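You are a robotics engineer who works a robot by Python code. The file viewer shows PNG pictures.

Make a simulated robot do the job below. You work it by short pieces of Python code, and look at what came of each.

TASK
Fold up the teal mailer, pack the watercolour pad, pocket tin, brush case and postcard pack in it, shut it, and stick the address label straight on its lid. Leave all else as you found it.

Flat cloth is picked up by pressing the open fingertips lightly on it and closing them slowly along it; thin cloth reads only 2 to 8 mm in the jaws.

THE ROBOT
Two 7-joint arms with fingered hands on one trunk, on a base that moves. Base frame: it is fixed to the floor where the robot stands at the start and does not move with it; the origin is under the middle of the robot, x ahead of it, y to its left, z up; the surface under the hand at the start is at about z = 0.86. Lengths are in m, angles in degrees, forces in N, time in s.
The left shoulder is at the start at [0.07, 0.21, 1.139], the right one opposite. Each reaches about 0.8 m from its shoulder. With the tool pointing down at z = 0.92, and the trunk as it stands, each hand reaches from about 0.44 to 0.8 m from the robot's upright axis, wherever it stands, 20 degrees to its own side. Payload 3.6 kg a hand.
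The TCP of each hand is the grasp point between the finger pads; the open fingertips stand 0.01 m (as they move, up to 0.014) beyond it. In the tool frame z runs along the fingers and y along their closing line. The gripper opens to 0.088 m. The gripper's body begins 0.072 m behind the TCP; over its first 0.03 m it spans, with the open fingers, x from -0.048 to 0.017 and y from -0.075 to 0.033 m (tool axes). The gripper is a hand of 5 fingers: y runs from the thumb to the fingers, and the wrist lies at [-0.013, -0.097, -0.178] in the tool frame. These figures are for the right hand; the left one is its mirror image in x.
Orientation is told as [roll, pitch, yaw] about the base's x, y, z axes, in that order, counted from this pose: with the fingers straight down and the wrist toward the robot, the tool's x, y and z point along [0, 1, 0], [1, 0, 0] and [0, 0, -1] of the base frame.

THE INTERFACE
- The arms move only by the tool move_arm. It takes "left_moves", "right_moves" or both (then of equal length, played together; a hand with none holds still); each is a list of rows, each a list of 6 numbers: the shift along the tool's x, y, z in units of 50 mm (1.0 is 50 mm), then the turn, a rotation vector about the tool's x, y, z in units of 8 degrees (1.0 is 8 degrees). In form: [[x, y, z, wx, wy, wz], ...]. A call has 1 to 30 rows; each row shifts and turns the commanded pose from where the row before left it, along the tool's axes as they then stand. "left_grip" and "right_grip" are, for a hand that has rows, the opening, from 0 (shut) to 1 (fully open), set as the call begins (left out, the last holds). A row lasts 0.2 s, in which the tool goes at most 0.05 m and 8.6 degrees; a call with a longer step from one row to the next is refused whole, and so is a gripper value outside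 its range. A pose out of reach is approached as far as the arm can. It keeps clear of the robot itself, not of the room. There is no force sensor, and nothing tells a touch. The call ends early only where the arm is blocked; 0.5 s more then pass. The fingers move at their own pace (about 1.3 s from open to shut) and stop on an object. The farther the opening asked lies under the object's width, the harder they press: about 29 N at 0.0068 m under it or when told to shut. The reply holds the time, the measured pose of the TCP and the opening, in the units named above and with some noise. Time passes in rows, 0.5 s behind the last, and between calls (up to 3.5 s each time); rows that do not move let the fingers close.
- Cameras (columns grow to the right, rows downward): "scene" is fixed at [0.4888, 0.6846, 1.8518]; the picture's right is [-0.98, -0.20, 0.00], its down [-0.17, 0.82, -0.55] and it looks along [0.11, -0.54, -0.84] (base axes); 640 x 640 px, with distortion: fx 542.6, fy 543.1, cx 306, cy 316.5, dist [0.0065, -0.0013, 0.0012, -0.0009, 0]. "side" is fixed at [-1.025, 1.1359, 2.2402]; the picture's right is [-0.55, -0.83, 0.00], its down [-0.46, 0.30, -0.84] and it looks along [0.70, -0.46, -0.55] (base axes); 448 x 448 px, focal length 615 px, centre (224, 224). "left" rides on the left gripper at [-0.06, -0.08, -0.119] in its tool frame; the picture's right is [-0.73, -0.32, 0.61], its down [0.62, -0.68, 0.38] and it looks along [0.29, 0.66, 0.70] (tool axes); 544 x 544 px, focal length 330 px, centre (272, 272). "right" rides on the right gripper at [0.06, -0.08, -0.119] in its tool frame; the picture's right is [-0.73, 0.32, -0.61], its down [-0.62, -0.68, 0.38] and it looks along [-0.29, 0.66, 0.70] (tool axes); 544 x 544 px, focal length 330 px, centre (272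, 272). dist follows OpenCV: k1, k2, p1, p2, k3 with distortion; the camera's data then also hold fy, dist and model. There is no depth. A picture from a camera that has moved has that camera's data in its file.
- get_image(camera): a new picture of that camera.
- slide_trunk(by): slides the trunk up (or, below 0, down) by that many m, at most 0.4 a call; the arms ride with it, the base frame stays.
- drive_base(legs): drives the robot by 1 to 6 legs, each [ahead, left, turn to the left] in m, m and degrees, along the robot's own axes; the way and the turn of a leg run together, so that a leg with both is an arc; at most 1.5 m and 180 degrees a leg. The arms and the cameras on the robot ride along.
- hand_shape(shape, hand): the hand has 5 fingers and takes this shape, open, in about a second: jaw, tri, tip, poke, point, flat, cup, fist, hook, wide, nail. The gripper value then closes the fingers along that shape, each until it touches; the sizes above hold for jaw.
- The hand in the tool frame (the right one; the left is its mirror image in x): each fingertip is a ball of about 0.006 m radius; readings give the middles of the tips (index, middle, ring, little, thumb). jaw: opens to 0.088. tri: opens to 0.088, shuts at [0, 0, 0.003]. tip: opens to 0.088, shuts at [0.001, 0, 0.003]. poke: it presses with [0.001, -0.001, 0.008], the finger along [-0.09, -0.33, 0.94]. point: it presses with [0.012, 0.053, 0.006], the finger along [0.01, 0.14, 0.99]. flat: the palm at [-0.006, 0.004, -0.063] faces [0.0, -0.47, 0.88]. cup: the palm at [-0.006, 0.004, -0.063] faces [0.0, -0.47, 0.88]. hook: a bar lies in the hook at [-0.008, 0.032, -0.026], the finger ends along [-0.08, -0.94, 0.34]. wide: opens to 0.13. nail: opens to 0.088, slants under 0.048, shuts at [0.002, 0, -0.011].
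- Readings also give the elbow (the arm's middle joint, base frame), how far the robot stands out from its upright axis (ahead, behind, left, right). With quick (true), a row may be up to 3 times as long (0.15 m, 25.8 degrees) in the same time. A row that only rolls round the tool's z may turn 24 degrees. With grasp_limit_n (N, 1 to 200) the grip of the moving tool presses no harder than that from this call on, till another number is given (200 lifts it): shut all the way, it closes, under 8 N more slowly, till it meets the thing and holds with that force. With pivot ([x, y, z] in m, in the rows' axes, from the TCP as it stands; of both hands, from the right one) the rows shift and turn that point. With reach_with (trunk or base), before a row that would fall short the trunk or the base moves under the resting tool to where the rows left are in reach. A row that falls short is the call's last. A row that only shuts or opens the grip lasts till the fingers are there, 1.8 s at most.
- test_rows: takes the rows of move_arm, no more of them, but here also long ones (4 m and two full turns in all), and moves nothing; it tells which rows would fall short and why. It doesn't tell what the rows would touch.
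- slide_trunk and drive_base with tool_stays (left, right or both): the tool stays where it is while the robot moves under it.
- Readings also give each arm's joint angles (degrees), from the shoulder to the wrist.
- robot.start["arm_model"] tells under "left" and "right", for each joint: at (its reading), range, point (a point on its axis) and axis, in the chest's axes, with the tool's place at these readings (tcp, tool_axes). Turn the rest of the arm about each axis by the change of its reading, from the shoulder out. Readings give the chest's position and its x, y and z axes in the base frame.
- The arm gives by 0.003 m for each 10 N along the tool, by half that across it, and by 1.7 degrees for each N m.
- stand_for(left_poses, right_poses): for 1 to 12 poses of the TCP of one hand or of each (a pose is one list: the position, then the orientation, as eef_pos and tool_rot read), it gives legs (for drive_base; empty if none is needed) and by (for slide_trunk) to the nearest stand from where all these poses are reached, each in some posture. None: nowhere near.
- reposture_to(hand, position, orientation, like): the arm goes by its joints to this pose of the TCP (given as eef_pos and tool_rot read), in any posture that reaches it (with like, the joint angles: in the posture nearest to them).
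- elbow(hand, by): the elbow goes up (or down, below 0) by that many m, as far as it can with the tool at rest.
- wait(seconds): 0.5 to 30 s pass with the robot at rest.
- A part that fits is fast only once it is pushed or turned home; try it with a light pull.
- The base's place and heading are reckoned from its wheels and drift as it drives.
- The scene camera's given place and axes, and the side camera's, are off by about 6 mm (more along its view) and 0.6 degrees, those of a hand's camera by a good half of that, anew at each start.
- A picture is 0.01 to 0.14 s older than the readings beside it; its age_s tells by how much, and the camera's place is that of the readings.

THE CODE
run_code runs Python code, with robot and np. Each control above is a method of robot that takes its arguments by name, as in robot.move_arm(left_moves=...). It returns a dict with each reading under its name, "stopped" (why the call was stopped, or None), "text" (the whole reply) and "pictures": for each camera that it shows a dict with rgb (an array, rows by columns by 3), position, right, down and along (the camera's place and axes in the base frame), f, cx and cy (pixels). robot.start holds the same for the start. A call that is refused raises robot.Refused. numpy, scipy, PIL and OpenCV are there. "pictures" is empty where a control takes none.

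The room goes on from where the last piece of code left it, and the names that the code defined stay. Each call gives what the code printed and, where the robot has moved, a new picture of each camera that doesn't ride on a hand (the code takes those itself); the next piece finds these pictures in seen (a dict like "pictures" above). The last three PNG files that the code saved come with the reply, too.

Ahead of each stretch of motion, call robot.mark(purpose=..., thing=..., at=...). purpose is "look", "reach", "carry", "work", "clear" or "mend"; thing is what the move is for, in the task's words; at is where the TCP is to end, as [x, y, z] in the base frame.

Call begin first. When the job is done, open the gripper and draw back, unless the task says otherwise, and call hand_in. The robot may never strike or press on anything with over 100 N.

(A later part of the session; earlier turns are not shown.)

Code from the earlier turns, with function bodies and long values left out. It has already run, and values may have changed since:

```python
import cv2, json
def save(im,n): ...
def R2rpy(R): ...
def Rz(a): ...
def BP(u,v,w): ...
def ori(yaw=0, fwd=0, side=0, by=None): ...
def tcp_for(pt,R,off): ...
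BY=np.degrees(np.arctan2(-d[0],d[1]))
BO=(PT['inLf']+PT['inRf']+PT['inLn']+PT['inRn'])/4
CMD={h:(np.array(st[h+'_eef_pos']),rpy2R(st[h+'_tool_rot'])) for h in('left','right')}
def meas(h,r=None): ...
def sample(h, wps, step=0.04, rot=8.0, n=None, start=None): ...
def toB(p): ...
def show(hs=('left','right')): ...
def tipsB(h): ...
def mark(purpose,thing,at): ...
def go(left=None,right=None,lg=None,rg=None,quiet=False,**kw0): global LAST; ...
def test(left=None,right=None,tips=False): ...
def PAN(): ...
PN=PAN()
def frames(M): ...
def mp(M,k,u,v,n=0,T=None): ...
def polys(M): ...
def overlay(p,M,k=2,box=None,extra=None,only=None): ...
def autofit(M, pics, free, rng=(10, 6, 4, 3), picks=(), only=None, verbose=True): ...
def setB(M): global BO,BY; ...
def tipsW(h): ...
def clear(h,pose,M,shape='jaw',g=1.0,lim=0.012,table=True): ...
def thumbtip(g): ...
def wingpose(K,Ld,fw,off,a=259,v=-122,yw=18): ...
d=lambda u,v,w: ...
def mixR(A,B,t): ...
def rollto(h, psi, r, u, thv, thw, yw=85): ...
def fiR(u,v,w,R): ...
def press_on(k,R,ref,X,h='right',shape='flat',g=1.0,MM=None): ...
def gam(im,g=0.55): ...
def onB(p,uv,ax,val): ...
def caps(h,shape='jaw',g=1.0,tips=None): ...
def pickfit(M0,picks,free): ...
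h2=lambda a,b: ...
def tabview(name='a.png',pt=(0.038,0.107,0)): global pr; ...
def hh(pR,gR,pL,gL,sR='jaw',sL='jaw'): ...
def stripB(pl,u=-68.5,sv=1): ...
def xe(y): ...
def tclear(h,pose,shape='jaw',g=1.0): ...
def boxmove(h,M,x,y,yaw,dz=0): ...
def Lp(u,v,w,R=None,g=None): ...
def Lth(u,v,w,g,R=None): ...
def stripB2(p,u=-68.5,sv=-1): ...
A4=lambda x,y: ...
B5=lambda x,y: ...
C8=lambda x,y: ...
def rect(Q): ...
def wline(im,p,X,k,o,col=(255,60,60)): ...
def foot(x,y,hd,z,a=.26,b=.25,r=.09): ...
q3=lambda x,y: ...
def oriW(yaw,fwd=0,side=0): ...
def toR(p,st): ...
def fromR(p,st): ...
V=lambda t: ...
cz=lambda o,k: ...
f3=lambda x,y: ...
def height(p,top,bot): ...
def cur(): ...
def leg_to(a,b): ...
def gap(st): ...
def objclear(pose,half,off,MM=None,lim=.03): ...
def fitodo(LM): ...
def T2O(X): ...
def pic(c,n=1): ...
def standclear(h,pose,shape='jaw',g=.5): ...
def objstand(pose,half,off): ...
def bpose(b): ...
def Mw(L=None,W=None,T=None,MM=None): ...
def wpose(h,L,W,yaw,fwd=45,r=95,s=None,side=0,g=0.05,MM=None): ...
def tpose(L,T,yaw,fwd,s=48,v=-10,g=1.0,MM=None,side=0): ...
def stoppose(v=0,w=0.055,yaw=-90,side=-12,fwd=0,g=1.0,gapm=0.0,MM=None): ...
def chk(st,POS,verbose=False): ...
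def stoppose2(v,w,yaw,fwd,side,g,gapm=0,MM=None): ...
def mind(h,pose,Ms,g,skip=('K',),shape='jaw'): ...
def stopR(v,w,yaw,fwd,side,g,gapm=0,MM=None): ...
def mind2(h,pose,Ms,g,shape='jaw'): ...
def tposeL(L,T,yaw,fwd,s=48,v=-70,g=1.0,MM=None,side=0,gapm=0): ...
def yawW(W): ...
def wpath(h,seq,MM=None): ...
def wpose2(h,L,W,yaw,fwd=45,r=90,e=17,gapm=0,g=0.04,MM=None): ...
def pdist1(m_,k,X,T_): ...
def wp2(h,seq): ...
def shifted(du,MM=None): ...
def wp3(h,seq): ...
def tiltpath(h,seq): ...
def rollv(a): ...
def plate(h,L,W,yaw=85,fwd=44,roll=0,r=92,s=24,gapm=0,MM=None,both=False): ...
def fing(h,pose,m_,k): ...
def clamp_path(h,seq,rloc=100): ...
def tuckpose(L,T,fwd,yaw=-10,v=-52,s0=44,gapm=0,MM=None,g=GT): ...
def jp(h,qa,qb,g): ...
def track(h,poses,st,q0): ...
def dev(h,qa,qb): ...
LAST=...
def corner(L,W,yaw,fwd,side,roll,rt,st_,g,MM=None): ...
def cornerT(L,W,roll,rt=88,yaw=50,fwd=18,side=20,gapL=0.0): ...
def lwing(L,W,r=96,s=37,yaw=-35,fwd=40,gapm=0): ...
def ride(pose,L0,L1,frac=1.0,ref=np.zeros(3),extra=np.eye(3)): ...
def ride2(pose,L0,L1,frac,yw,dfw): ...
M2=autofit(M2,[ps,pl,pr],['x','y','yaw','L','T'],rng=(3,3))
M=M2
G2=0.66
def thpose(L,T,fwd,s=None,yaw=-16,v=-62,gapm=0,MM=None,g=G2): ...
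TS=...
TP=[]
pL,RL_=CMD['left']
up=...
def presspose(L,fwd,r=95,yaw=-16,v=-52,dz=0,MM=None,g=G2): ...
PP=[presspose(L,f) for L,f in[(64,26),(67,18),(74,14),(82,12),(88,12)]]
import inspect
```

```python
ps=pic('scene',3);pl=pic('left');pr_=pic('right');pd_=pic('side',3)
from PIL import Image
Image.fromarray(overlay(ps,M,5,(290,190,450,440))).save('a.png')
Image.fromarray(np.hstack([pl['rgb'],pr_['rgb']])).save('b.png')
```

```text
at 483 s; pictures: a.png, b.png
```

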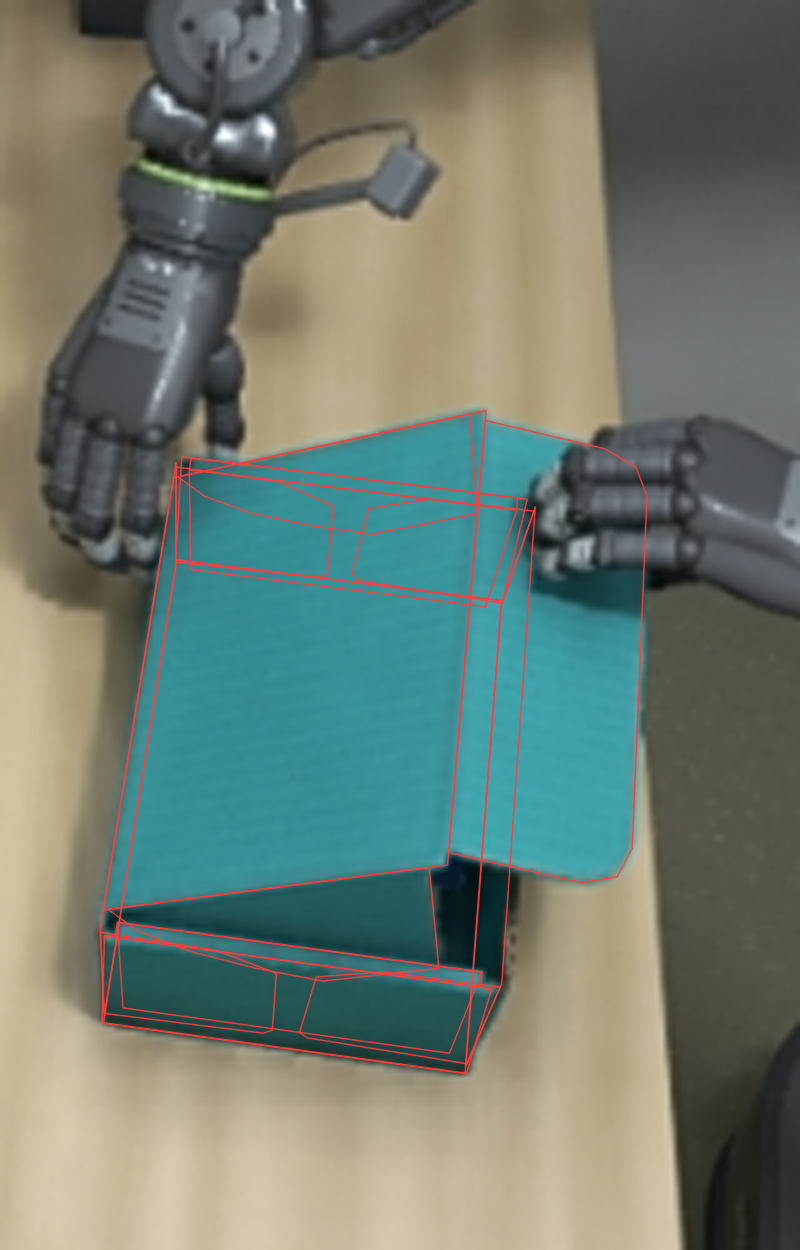

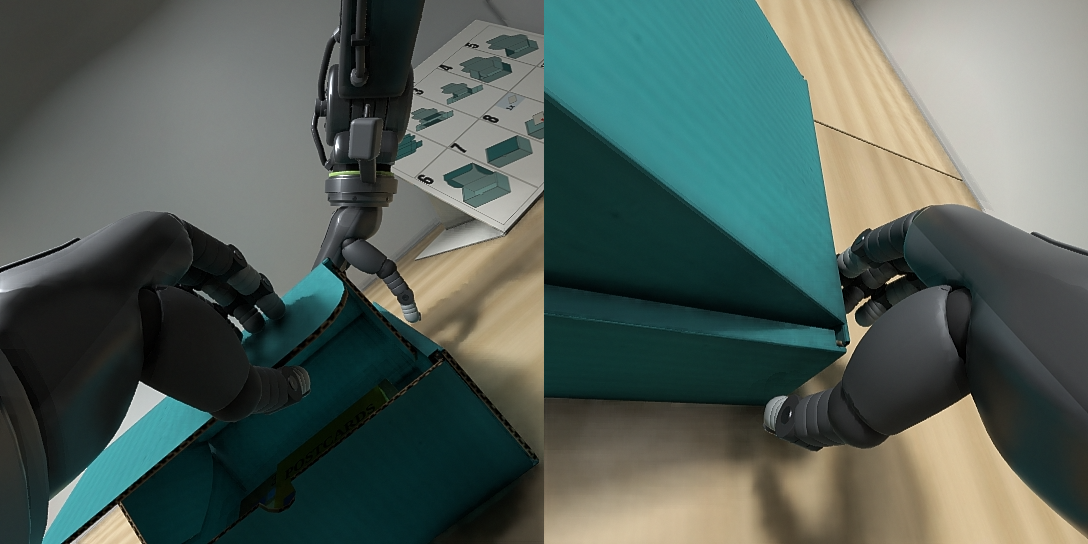

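```python
import matplotlib
```

```text
Traceback (most recent call last):
  File "code299", line 1, in <module>
    import matplotlib
ModuleNotFoundError: No module named 'matplotlib'
at 483 s; pictures: none, as the robot has not moved
```

```python
def section(items,k=2.0,cols=4,ur=(-200,110),wr=(-10,260)):
    # items: (label, M, [(hand,pose,g)])
    W_=int((ur[1]-ur[0])*k);H_=int((wr[1]-wr[0])*k);ims=[]
    for lab,m_,hs in items:
        im=np.full((H_,W_,3),255,np.uint8);Rb=Rz(m_['yaw']);o=np.array([m_['x'],m_['y'],m_['z']])
        def px(X):
            Y=(np.atleast_2d(X)-o)@Rb*1000;return np.c_[(Y[:,0]-ur[0])*k,(wr[1]-Y[:,2])*k]
        for h,pose,g in hs:
            N,X,r=caps(h,'jaw',g);Wd=X@pose[1].T+pose[0]
            for n,q,rr in zip(N,px(Wd),r):
                if n in('cam','brk'): continue
                cv2.circle(im,(int(q[0]),int(q[1])),int(rr*1000*k),(255,150,150) if n in('thumb','thenar') else (170,170,170),1,cv2.LINE_AA)
        for n,G in polys(m_).items():
            if n in('base','F','K','L','T','Wr'): cv2.polylines(im,[np.int32(px(G)*8)],True,(0,120,120) if n!='Wr' else (150,220,220),2 if n!='Wr' else 1,cv2.LINE_AA,3)
        cv2.putText(im,lab,(5,18),0,.55,(0,0,0),1,cv2.LINE_AA);ims.append(im)
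    while len(ims)%cols: ims.append(np.full_like(ims[0],255))
    return np.vstack([np.hstack(ims[i:i+cols]) for i in range(0,len(ims),cols)])
print(len(up),len(TP),len(PP),G2,np.round(BO,4),BY)
for q in up: print(np.round(toB(q[0])*1000,1),np.round(R2rpy(q[1]),1))
its=[('up%d'%i,Mw(44,86,35) if i>1 else M,[('left',q,G2)]) for i,q in enumerate(up)]
save(section(its,1.3),'a.png')
its=[('%s'%(ts,),Mw(ts[0],86,ts[1]),[('left',q,G2)]) for ts,q in zip(TS,TP)]
save(section(its,1.3),'b.png')
for q in PP: print(np.round(toB(q[0])*1000,1),np.round(R2rpy(q[1]),1))
```

```text
8 13 5 0.66 [0.5167 0.1082 0.8637] 3.0317527258584978
[-90.4 -56.1 145.3] [ -0.  -46.   -7.3]
[-92.4 -56.1 157.3] [ -0.  -46.   -7.3]
[-93.3 -58.1 171.8] [  0.  -45.   -8.7]
[-93.6 -60.2 186.7] [  0.  -43.9 -10.1]
[-89.4 -62.3 206.3] [  0.  -42.8 -11.1]
[-82.8 -64.4 222.8] [ -0.  -42.  -12.1]
[-67.  -66.7 226.8] [ -0.  -42.  -12.5]
[-51.2 -68.9 230.8] [  0. -42. -13.]
[-40.1 -51.6 112.3] [  0. -26. -13.]
[-44.  -51.2 112.7] [ -0. -18. -13.]
[-49.5 -51.1 104.6] [ -0. -14. -13.]
[-53.9 -51.   93.2] [  0. -12. -13.]
[-55.8 -51.   83.5] [  0. -12. -13.]
at 483 s; pictures: a.png, b.png
```

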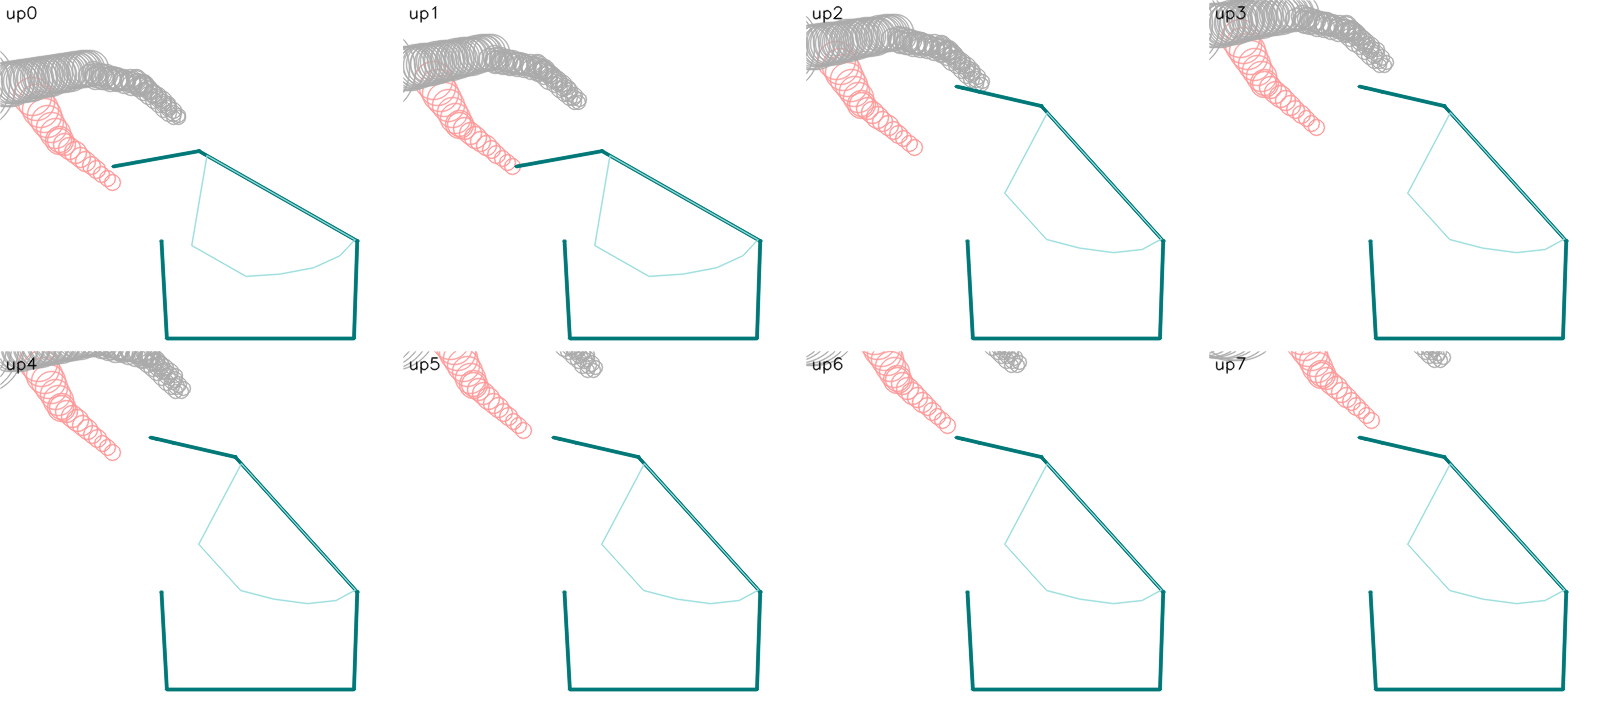

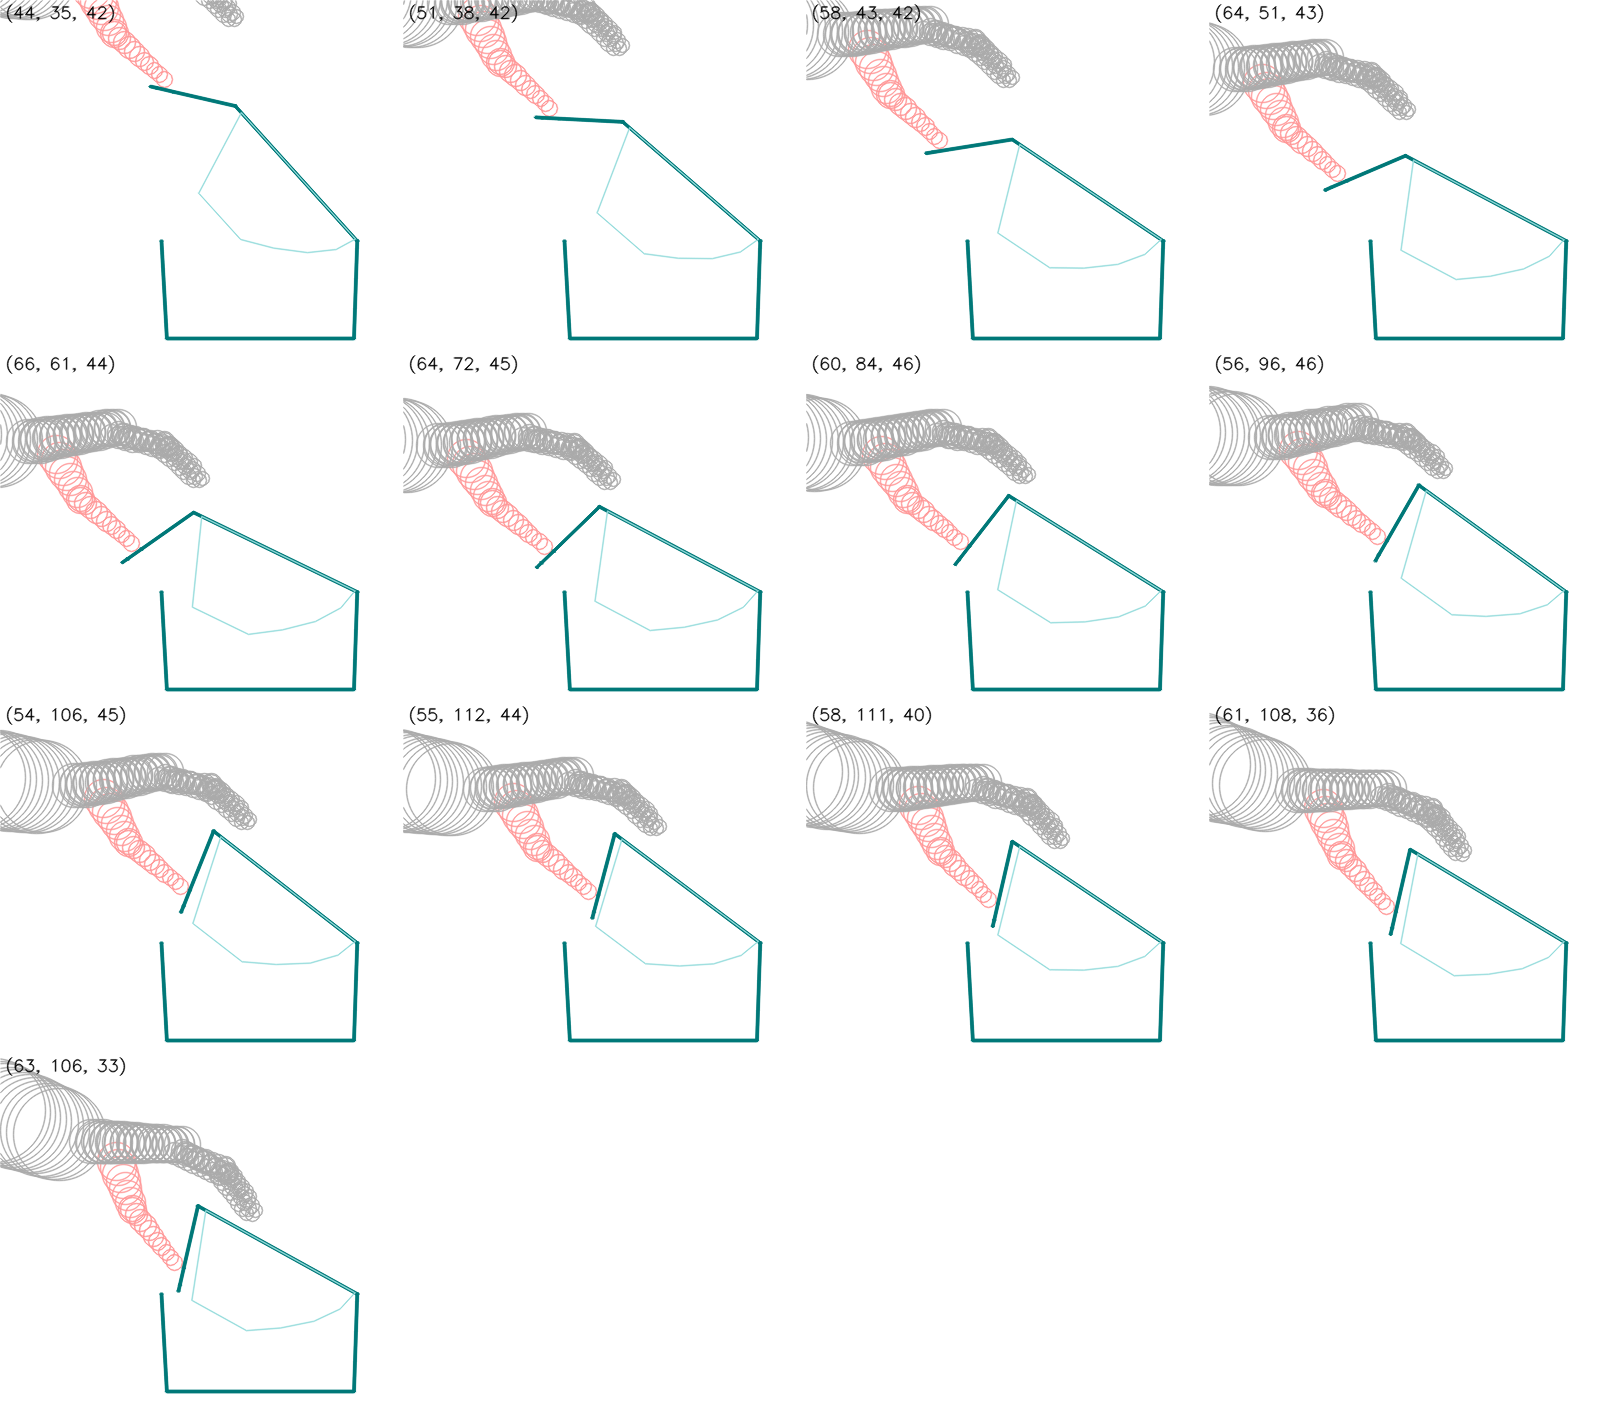

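```python
mark('mend','mailer tuck flap',up[-1][0])
if test(up[:6]): go(up[:6],None,lg=0.43)
ps=pic('scene',3);pl=pic('left');pr_=pic('right')
M1=autofit(Mw(44,87,35),[ps],['x','y','yaw','L','T'],rng=(8,5,3),only=['L','T','base','Al'])
save(overlay(ps,M1,5,(290,190,450,440)),'a.png')
save(np.hstack([overlay(pl,M1,1,only=['L','T','F']),overlay(pr_,M1,1,only=['L','T','F','K'])]),'b.png')
```

```text
left B [-83.5 -64.3 221. ] err mm [-0.7  0.1 -1.8] deg [ 0.3  0.3 -0.1] w 0.0554 q [19, 26, -61, 130, -34, -65, 59]
t 484.3 chest [-0.0113, 0.0105, 1.3332] stopped None
{'x': np.float64(0.5174), 'y': np.float64(0.1081), 'yaw': np.float64(3.2), 'L': np.float64(47.1), 'T': np.float64(33.0)} n {'base': 20, 'L': 39, 'T': 31, 'Al': 39} med 0.24
at 484 s; pictures: scene, side, a.png, b.png
```

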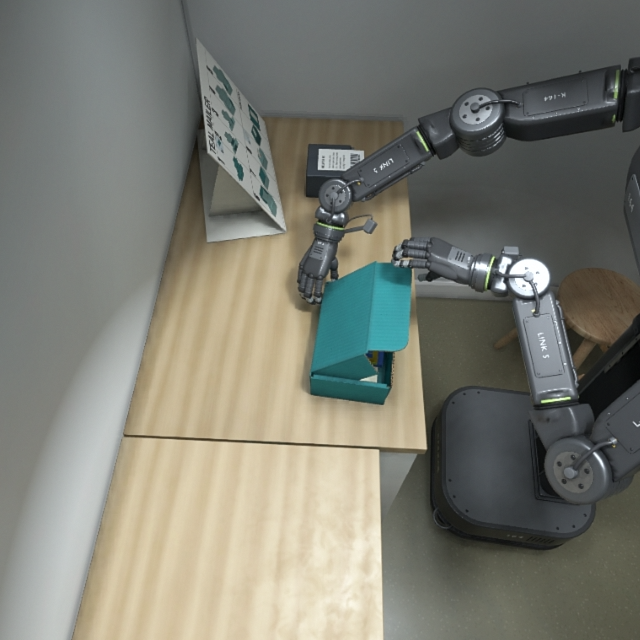

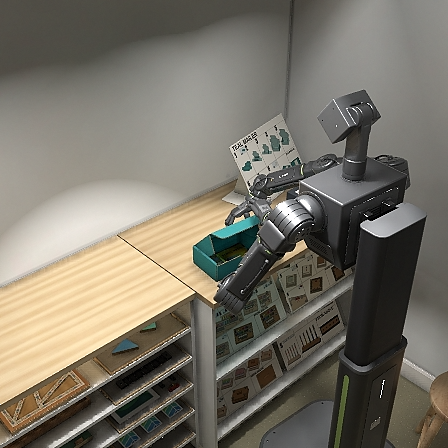

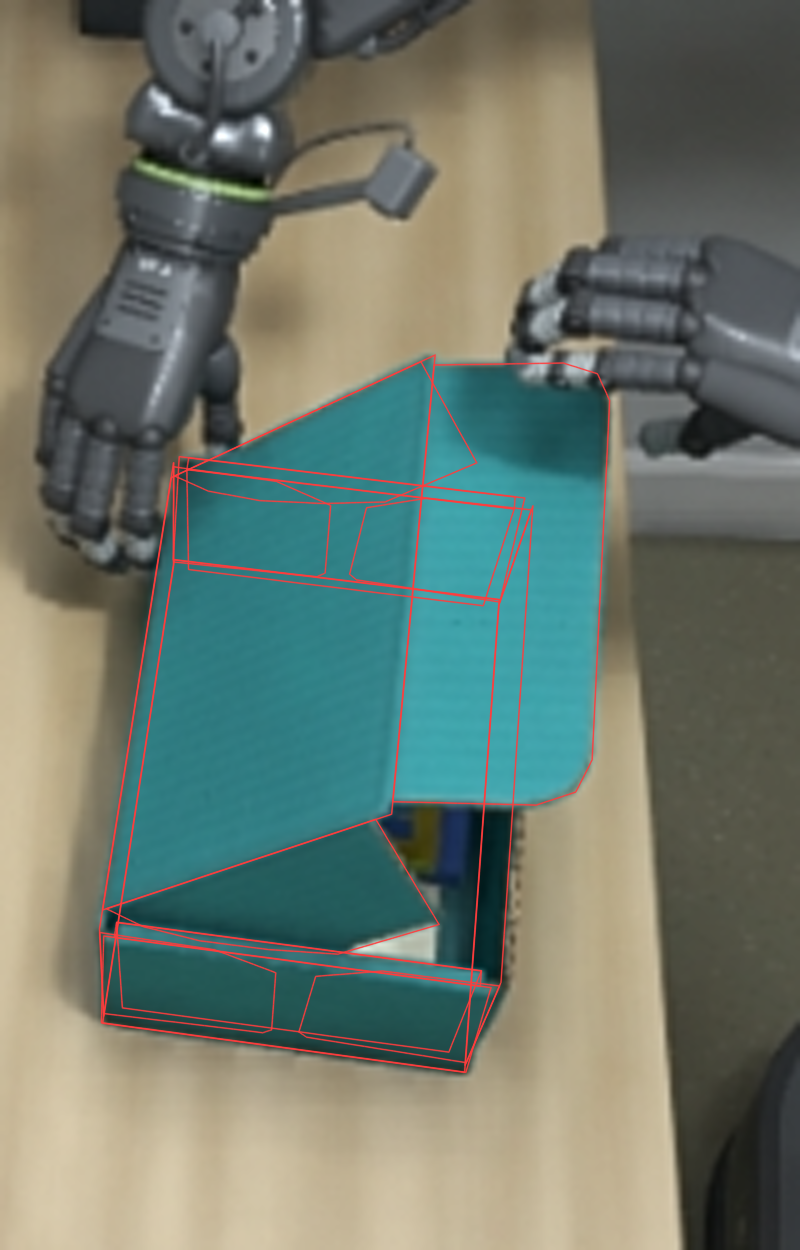

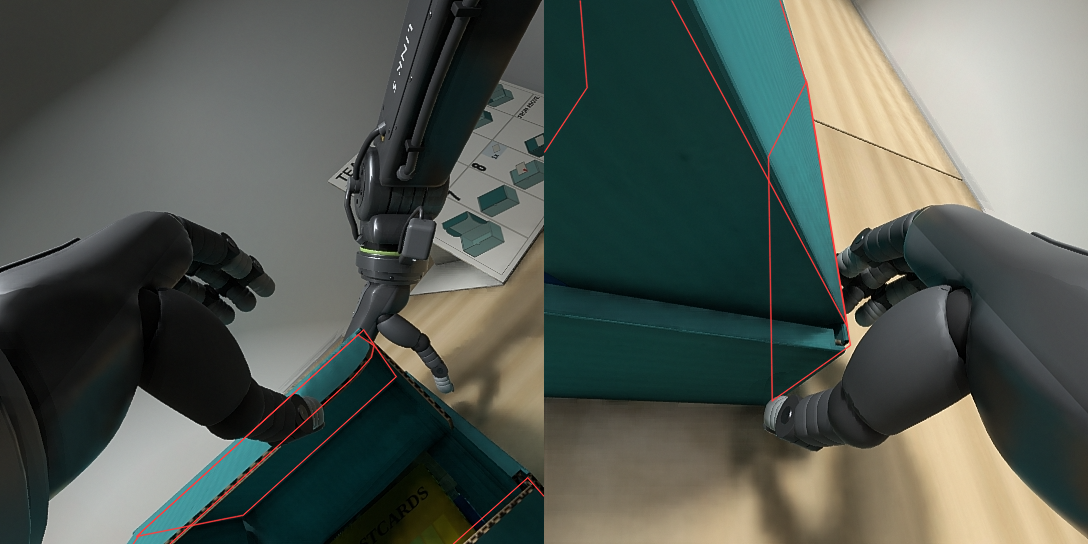

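```python
M=M1
print(np.round(np.array(LAST['left_fingertips'])*1000,1), np.round(thumbtip(G2)*1000,1))
print(np.round(tipsB('left')*1000,1)); print(np.round(tipsB('right')*1000,1))
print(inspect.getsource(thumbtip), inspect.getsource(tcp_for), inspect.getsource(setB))
TS=[(47,33,42),(53,37,42),(59,43,42),(64,51,43),(66,61,44),(64,72,45),(60,84,46),(56,96,46),(54,106,45),(55,112,44),(58,111,40),(61,108,36),(63,106,33)]
TP=[thpose(*t) for t in TS]
pre=thpose(47,33,42,gapm=0.008)
ap=sample('left',[pre],step=0.02)
for q in ap+TP[:7]: print(np.round(toB(q[0])*1000,1),np.round(R2rpy(q[1]),1))
for q in ap: print(clear('left',q,M,'jaw',G2,0.02))
print(test(ap+TP[:7]))
```

```text
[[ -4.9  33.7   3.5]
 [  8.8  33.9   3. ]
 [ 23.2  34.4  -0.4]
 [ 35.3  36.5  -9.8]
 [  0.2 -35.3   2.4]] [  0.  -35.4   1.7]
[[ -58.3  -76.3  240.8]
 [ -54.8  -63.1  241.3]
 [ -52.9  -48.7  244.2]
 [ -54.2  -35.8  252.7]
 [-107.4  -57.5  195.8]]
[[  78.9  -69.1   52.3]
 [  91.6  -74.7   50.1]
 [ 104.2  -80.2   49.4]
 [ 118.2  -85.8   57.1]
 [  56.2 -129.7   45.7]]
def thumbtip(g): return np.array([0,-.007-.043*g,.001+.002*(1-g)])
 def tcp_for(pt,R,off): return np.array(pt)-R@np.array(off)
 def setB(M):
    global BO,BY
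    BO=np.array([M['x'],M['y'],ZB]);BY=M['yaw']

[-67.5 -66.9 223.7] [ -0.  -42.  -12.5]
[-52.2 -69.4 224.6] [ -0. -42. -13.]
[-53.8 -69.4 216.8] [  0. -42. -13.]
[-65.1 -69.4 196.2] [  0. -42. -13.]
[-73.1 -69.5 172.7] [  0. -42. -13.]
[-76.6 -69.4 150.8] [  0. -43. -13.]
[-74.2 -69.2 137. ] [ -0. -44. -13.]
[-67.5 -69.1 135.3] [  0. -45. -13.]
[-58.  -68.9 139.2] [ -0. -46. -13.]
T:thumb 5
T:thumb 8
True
at 484 s; pictures: scene, side
```

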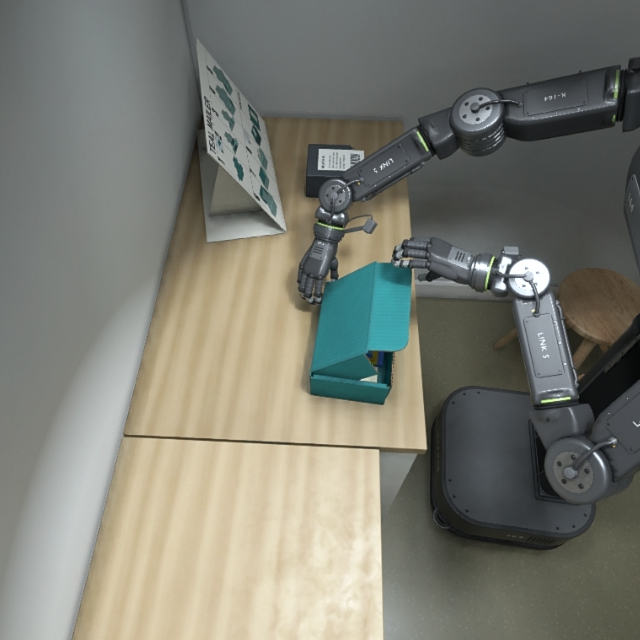

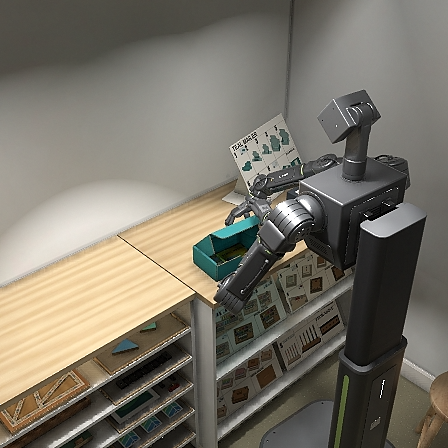

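```python
ap=[(q[0]+[0,0,0.004 if i==0 else 0.001],q[1]) for i,q in enumerate(ap)]
mark('work','mailer tuck flap',TP[6][0])
go(ap+TP[:6],None)
def look(guess,free=['x','y','yaw','L','T']):
    global ps,pl,pr_,M1
    ps=pic('scene',3);pl=pic('left');pr_=pic('right')
    M1=autofit(guess,[ps],free,rng=(8,5,3),only=['L','T','base','Al'])
    save(overlay(ps,M1,5,(290,210,450,420)),'a.png')
    save(cv2.resize(np.hstack([overlay(pl,M1,1,only=['L','T','F']),overlay(pr_,M1,1,only=['L','T','F','K'])]),None,fx=1.5,fy=1.5),'b.png')
    save(section([('now',M1,[('left',meas('left'),G2)])],2.5,1),'c.png')
look(Mw(64,87,72))
```

```text
left B [-69.8 -69.5 133.8] err mm [-2.2 -0.5 -1.5] deg [ 0.4  0.4 -0.1] w 0.0604 q [13, 26, -62, 113, -50, -50, 75]
t 486.4 chest [-0.0123, 0.0107, 1.3327] stopped None
{'x': np.float64(0.5181), 'y': np.float64(0.1081), 'yaw': np.float64(3.4), 'L': np.float64(69.0), 'T': np.float64(62.6)} n {'base': 20, 'L': 38, 'T': 25, 'Al': 39} med 0.25
at 486 s; pictures: scene, side, a.png, b.png, c.png
```

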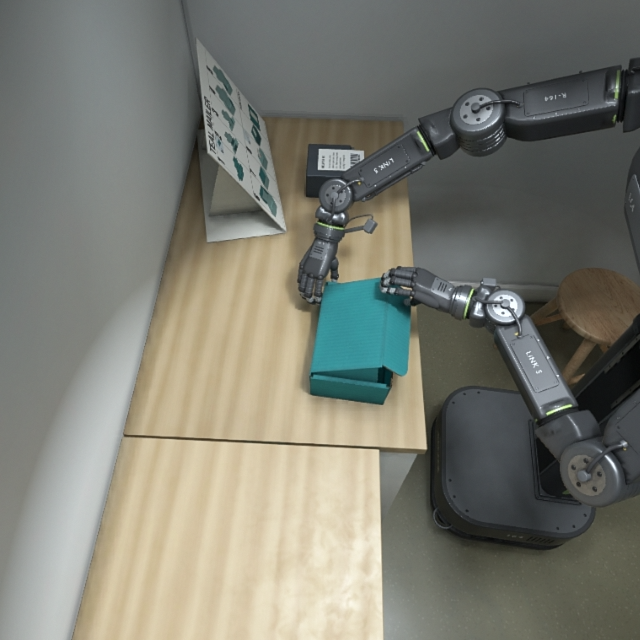

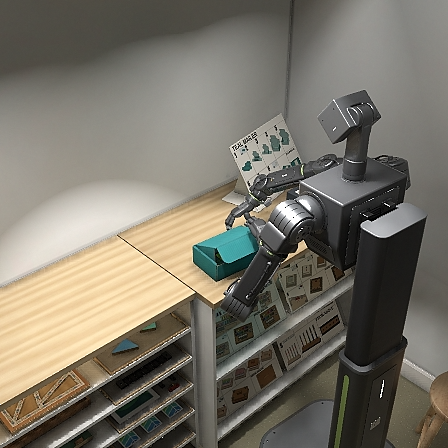

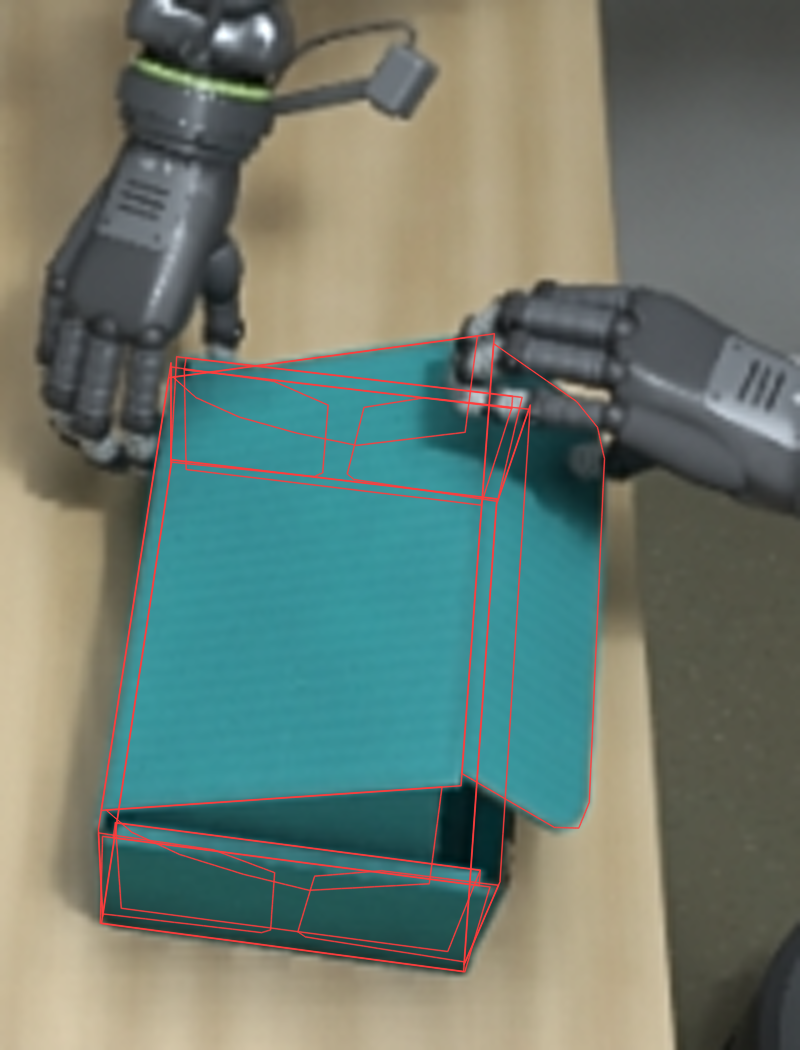

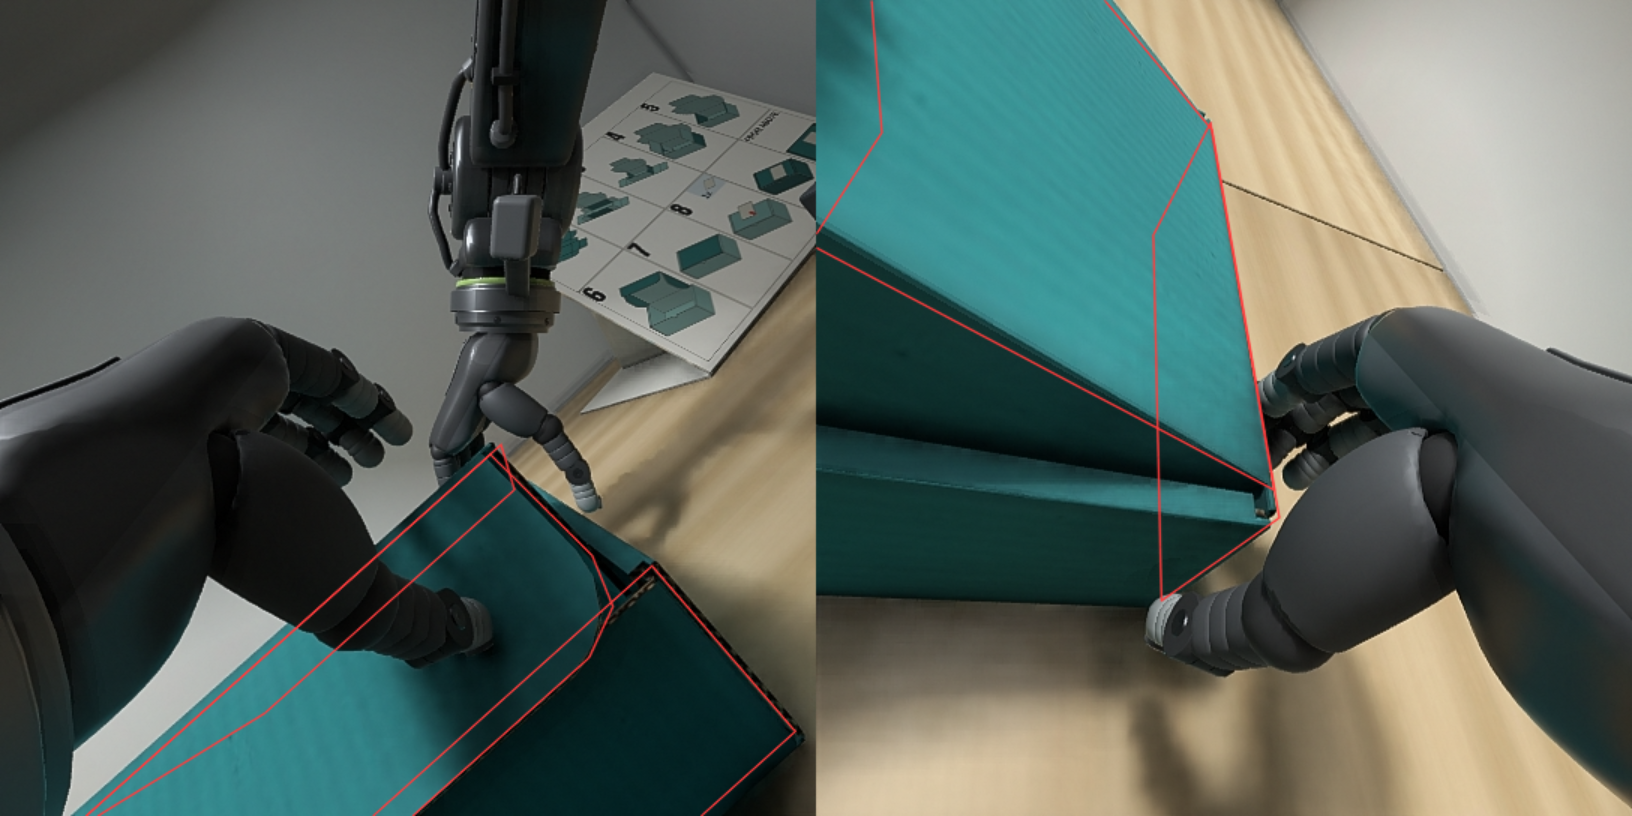

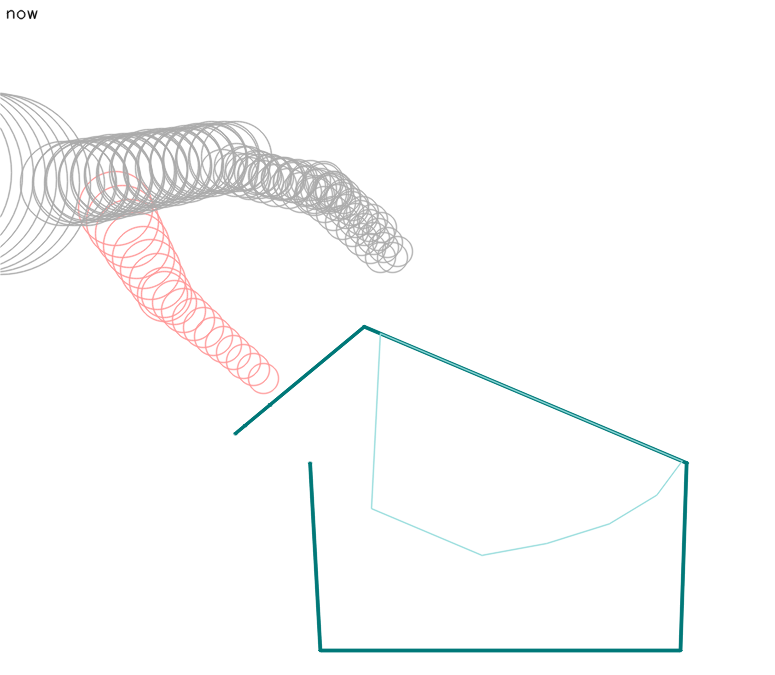

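```python
M=M1
def inpanel(k,X,m_=None):
    R,t=frames(m_ or M)[k];return np.round((np.array(X)-t)@R*1000,1)
print(np.round(np.array(LAST['left_fingertips'])*1000,1))
print(inpanel('T',tipsW('left'))-[287,0,0])
print(np.round(tipsB('left')*1000,1))
for L,T in [(69,62.6),(64,72),(62,80),(60,84),(58,90),(56,96),(54,106),(55,112),(58,111),(63,106),(66,104),(68,102),(72,98)]:
    m_=Mw(L,87,T);print(L,T,'edge',np.round(toB(mp(m_,'T',354,0))*1000,1),'s45',np.round(toB(mp(m_,'T',287+45,0,-7.4))*1000,1),'crease',np.round(toB(mp(m_,'T',287,0))*1000,1))
print(np.round(toB(mp(M,'F',-147,0))*1000,1))
```

```text
[[ -4.9  33.7   3.5]
 [  8.8  33.9   3. ]
 [ 23.2  34.4  -0.4]
 [ 35.3  36.5  -9.8]
 [ -1.2 -36.8   3.6]]
[[-22.1 -81.2 -15.9]
 [-25.3 -68.  -14. ]
 [-28.7 -53.6 -14.8]
 [-32.8 -40.6 -22.1]
 [ 45.7 -63.2  -7.9]]
[[-45.7 -81.7 154.9]
 [-42.1 -68.4 155.5]
 [-40.1 -54.1 158.3]
 [-41.6 -41.1 166.6]
 [-92.9 -64.  105.5]]
69 62.6 edge [-104.6   -0.9   85.8] s45 [-92.4  -0.8 105.5] crease [-53.1  -0.5 128.6]
64 72 edge [-95.9  -0.8  93. ] s45 [-85.3  -0.7 113.6] crease [-47.8  -0.5 139.6]
62 80 edge [-88.4  -0.8  92.5] s45 [-80.   -0.7 114.1] crease [-45.5  -0.5 143.9]
60 84 edge [-84.1  -0.7  95.2] s45 [-76.4  -0.7 117.1] crease [-43.   -0.5 148.1]
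58 90 edge [-77.7  -0.7  96.5] s45 [-71.5  -0.7 118.9] crease [-40.3  -0.5 152.2]
56 96 edge [-70.9  -0.7  98.1] s45 [-66.4  -0.6 120.8] crease [-37.5  -0.4 156.2]
54 106 edge [-59.6  -0.6  97.9] s45 [-58.2  -0.6 121.1] crease [-34.6  -0.4 160.1]
55 112 edge [-53.3  -0.5  93.4] s45 [-54.8  -0.5 116.5] crease [-36.1  -0.4 158.1]
58 111 edge [-55.3  -0.5  86.8] s45 [-57.6  -0.6 109.9] crease [-40.3  -0.5 152.2]
63 106 edge [-61.6  -0.6  76.4] s45 [-63.9  -0.6  99.5] crease [-46.7  -0.5 141.7]
66 104 edge [-63.9  -0.6  69.7] s45 [-66.6  -0.6  92.7] crease [-50.   -0.5 135.2]
68 102 edge [-65.9  -0.6  65.2] s45 [-68.6  -0.6  88.3] crease [-52.1  -0.5 130.8]
72 98 edge [-69.6  -0.6  56.2] s45 [-72.3  -0.7  79.2] crease [-55.7  -0.6 121.7]
[-74.7  -0.7  74. ]
at 486 s; pictures: none, as the robot has not moved
```

```python
setB(M)
tipnow=np.array(tipsW('left')[4]);tof=CMD['left'][1].T@(tipnow-CMD['left'][0]);print(np.round(tof*1000,1))
s0,v0_=45.7,-63.2;a0=69+62.6-45
def thp(L,T,fwd,s=None,yaw=-16.4):
    m_=Mw(L,87,T)
    if s is None: s=s0-6*np.radians(L+T-fwd-a0)
    thp.s=round(s,1);R=ori(yaw,fwd,0);return (mp(m_,'T',287+s,v0_,-7.9)-R@tof,R)
print(np.round(toB(thp(69,62.6,45)[0])*1000,1),np.round(toB(CMD['left'][0])*1000,1),np.round(R2rpy(thp(69,62.6,45)[1]),1),np.round(R2rpy(CMD['left'][1]),1))
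TS2=[(66,70,45),(63,78,45),(60,87,44),(58,95,43),(57,102,42),(57,107,41)]
P2=[]
for t in TS2:
    q=thp(*t);P2.append(q);print(t,thp.s,np.round(toB(q[0])*1000,1),clear('left',q,Mw(t[0],87,t[1]),'jaw',G2,0.02))
if test(P2):
    mark('work','mailer tuck flap',P2[-1][0]);go(P2,None)
    look(Mw(57,87,107));print(inpanel('T',tipsW('left'),M1)-[287,0,0])
```

```text
[ -2.1 -39.3   2.9]
[-69.4 -68.5 135.3] [-69.4 -68.5 135.3] [  0. -45. -13.] [  0. -45. -13.]
(66, 70, 45) 45.2 [-64.1 -68.5 139.3] T:thumb 1
(63, 78, 45) 44.7 [-58.  -68.5 143. ] T:thumb 1
(60, 87, 44) 44.0 [-50.2 -68.6 145.9] L:index 19, T:thumb 1
(58, 95, 43) 43.2 [-43.3 -68.8 147. ] L:index 19, T:thumb 0
(57, 102, 42) 42.5 [-37.4 -68.9 146.5] L:index 20, T:thumb -1
(57, 107, 41) 41.9 [-33.5 -69.  144.7] T:thumb -1
left B [-34.2 -68.4 143.4] err mm [-0.7  0.6 -1.3] deg [0.2 0.4 0.2] w 0.0505 q [20, 24, -61, 111, -38, -51, 68]
t 488.2 chest [-0.0092, 0.0112, 1.3328] stopped None
{'x': np.float64(0.523), 'y': np.float64(0.1087), 'yaw': np.float64(4.8), 'L': np.float64(215.5), 'T': np.float64(107.0)} n {'base': 45, 'Al': 37} med 0.69
[[ 52.1 -80.8 259.8]
 [ 55.  -67.7 257.1]
 [ 59.  -53.5 256.9]
 [ 65.1 -40.6 262.8]
 [ -4.6 -60.1 268.9]]
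at 488 s; pictures: scene, side, a.png, b.png, c.png
```

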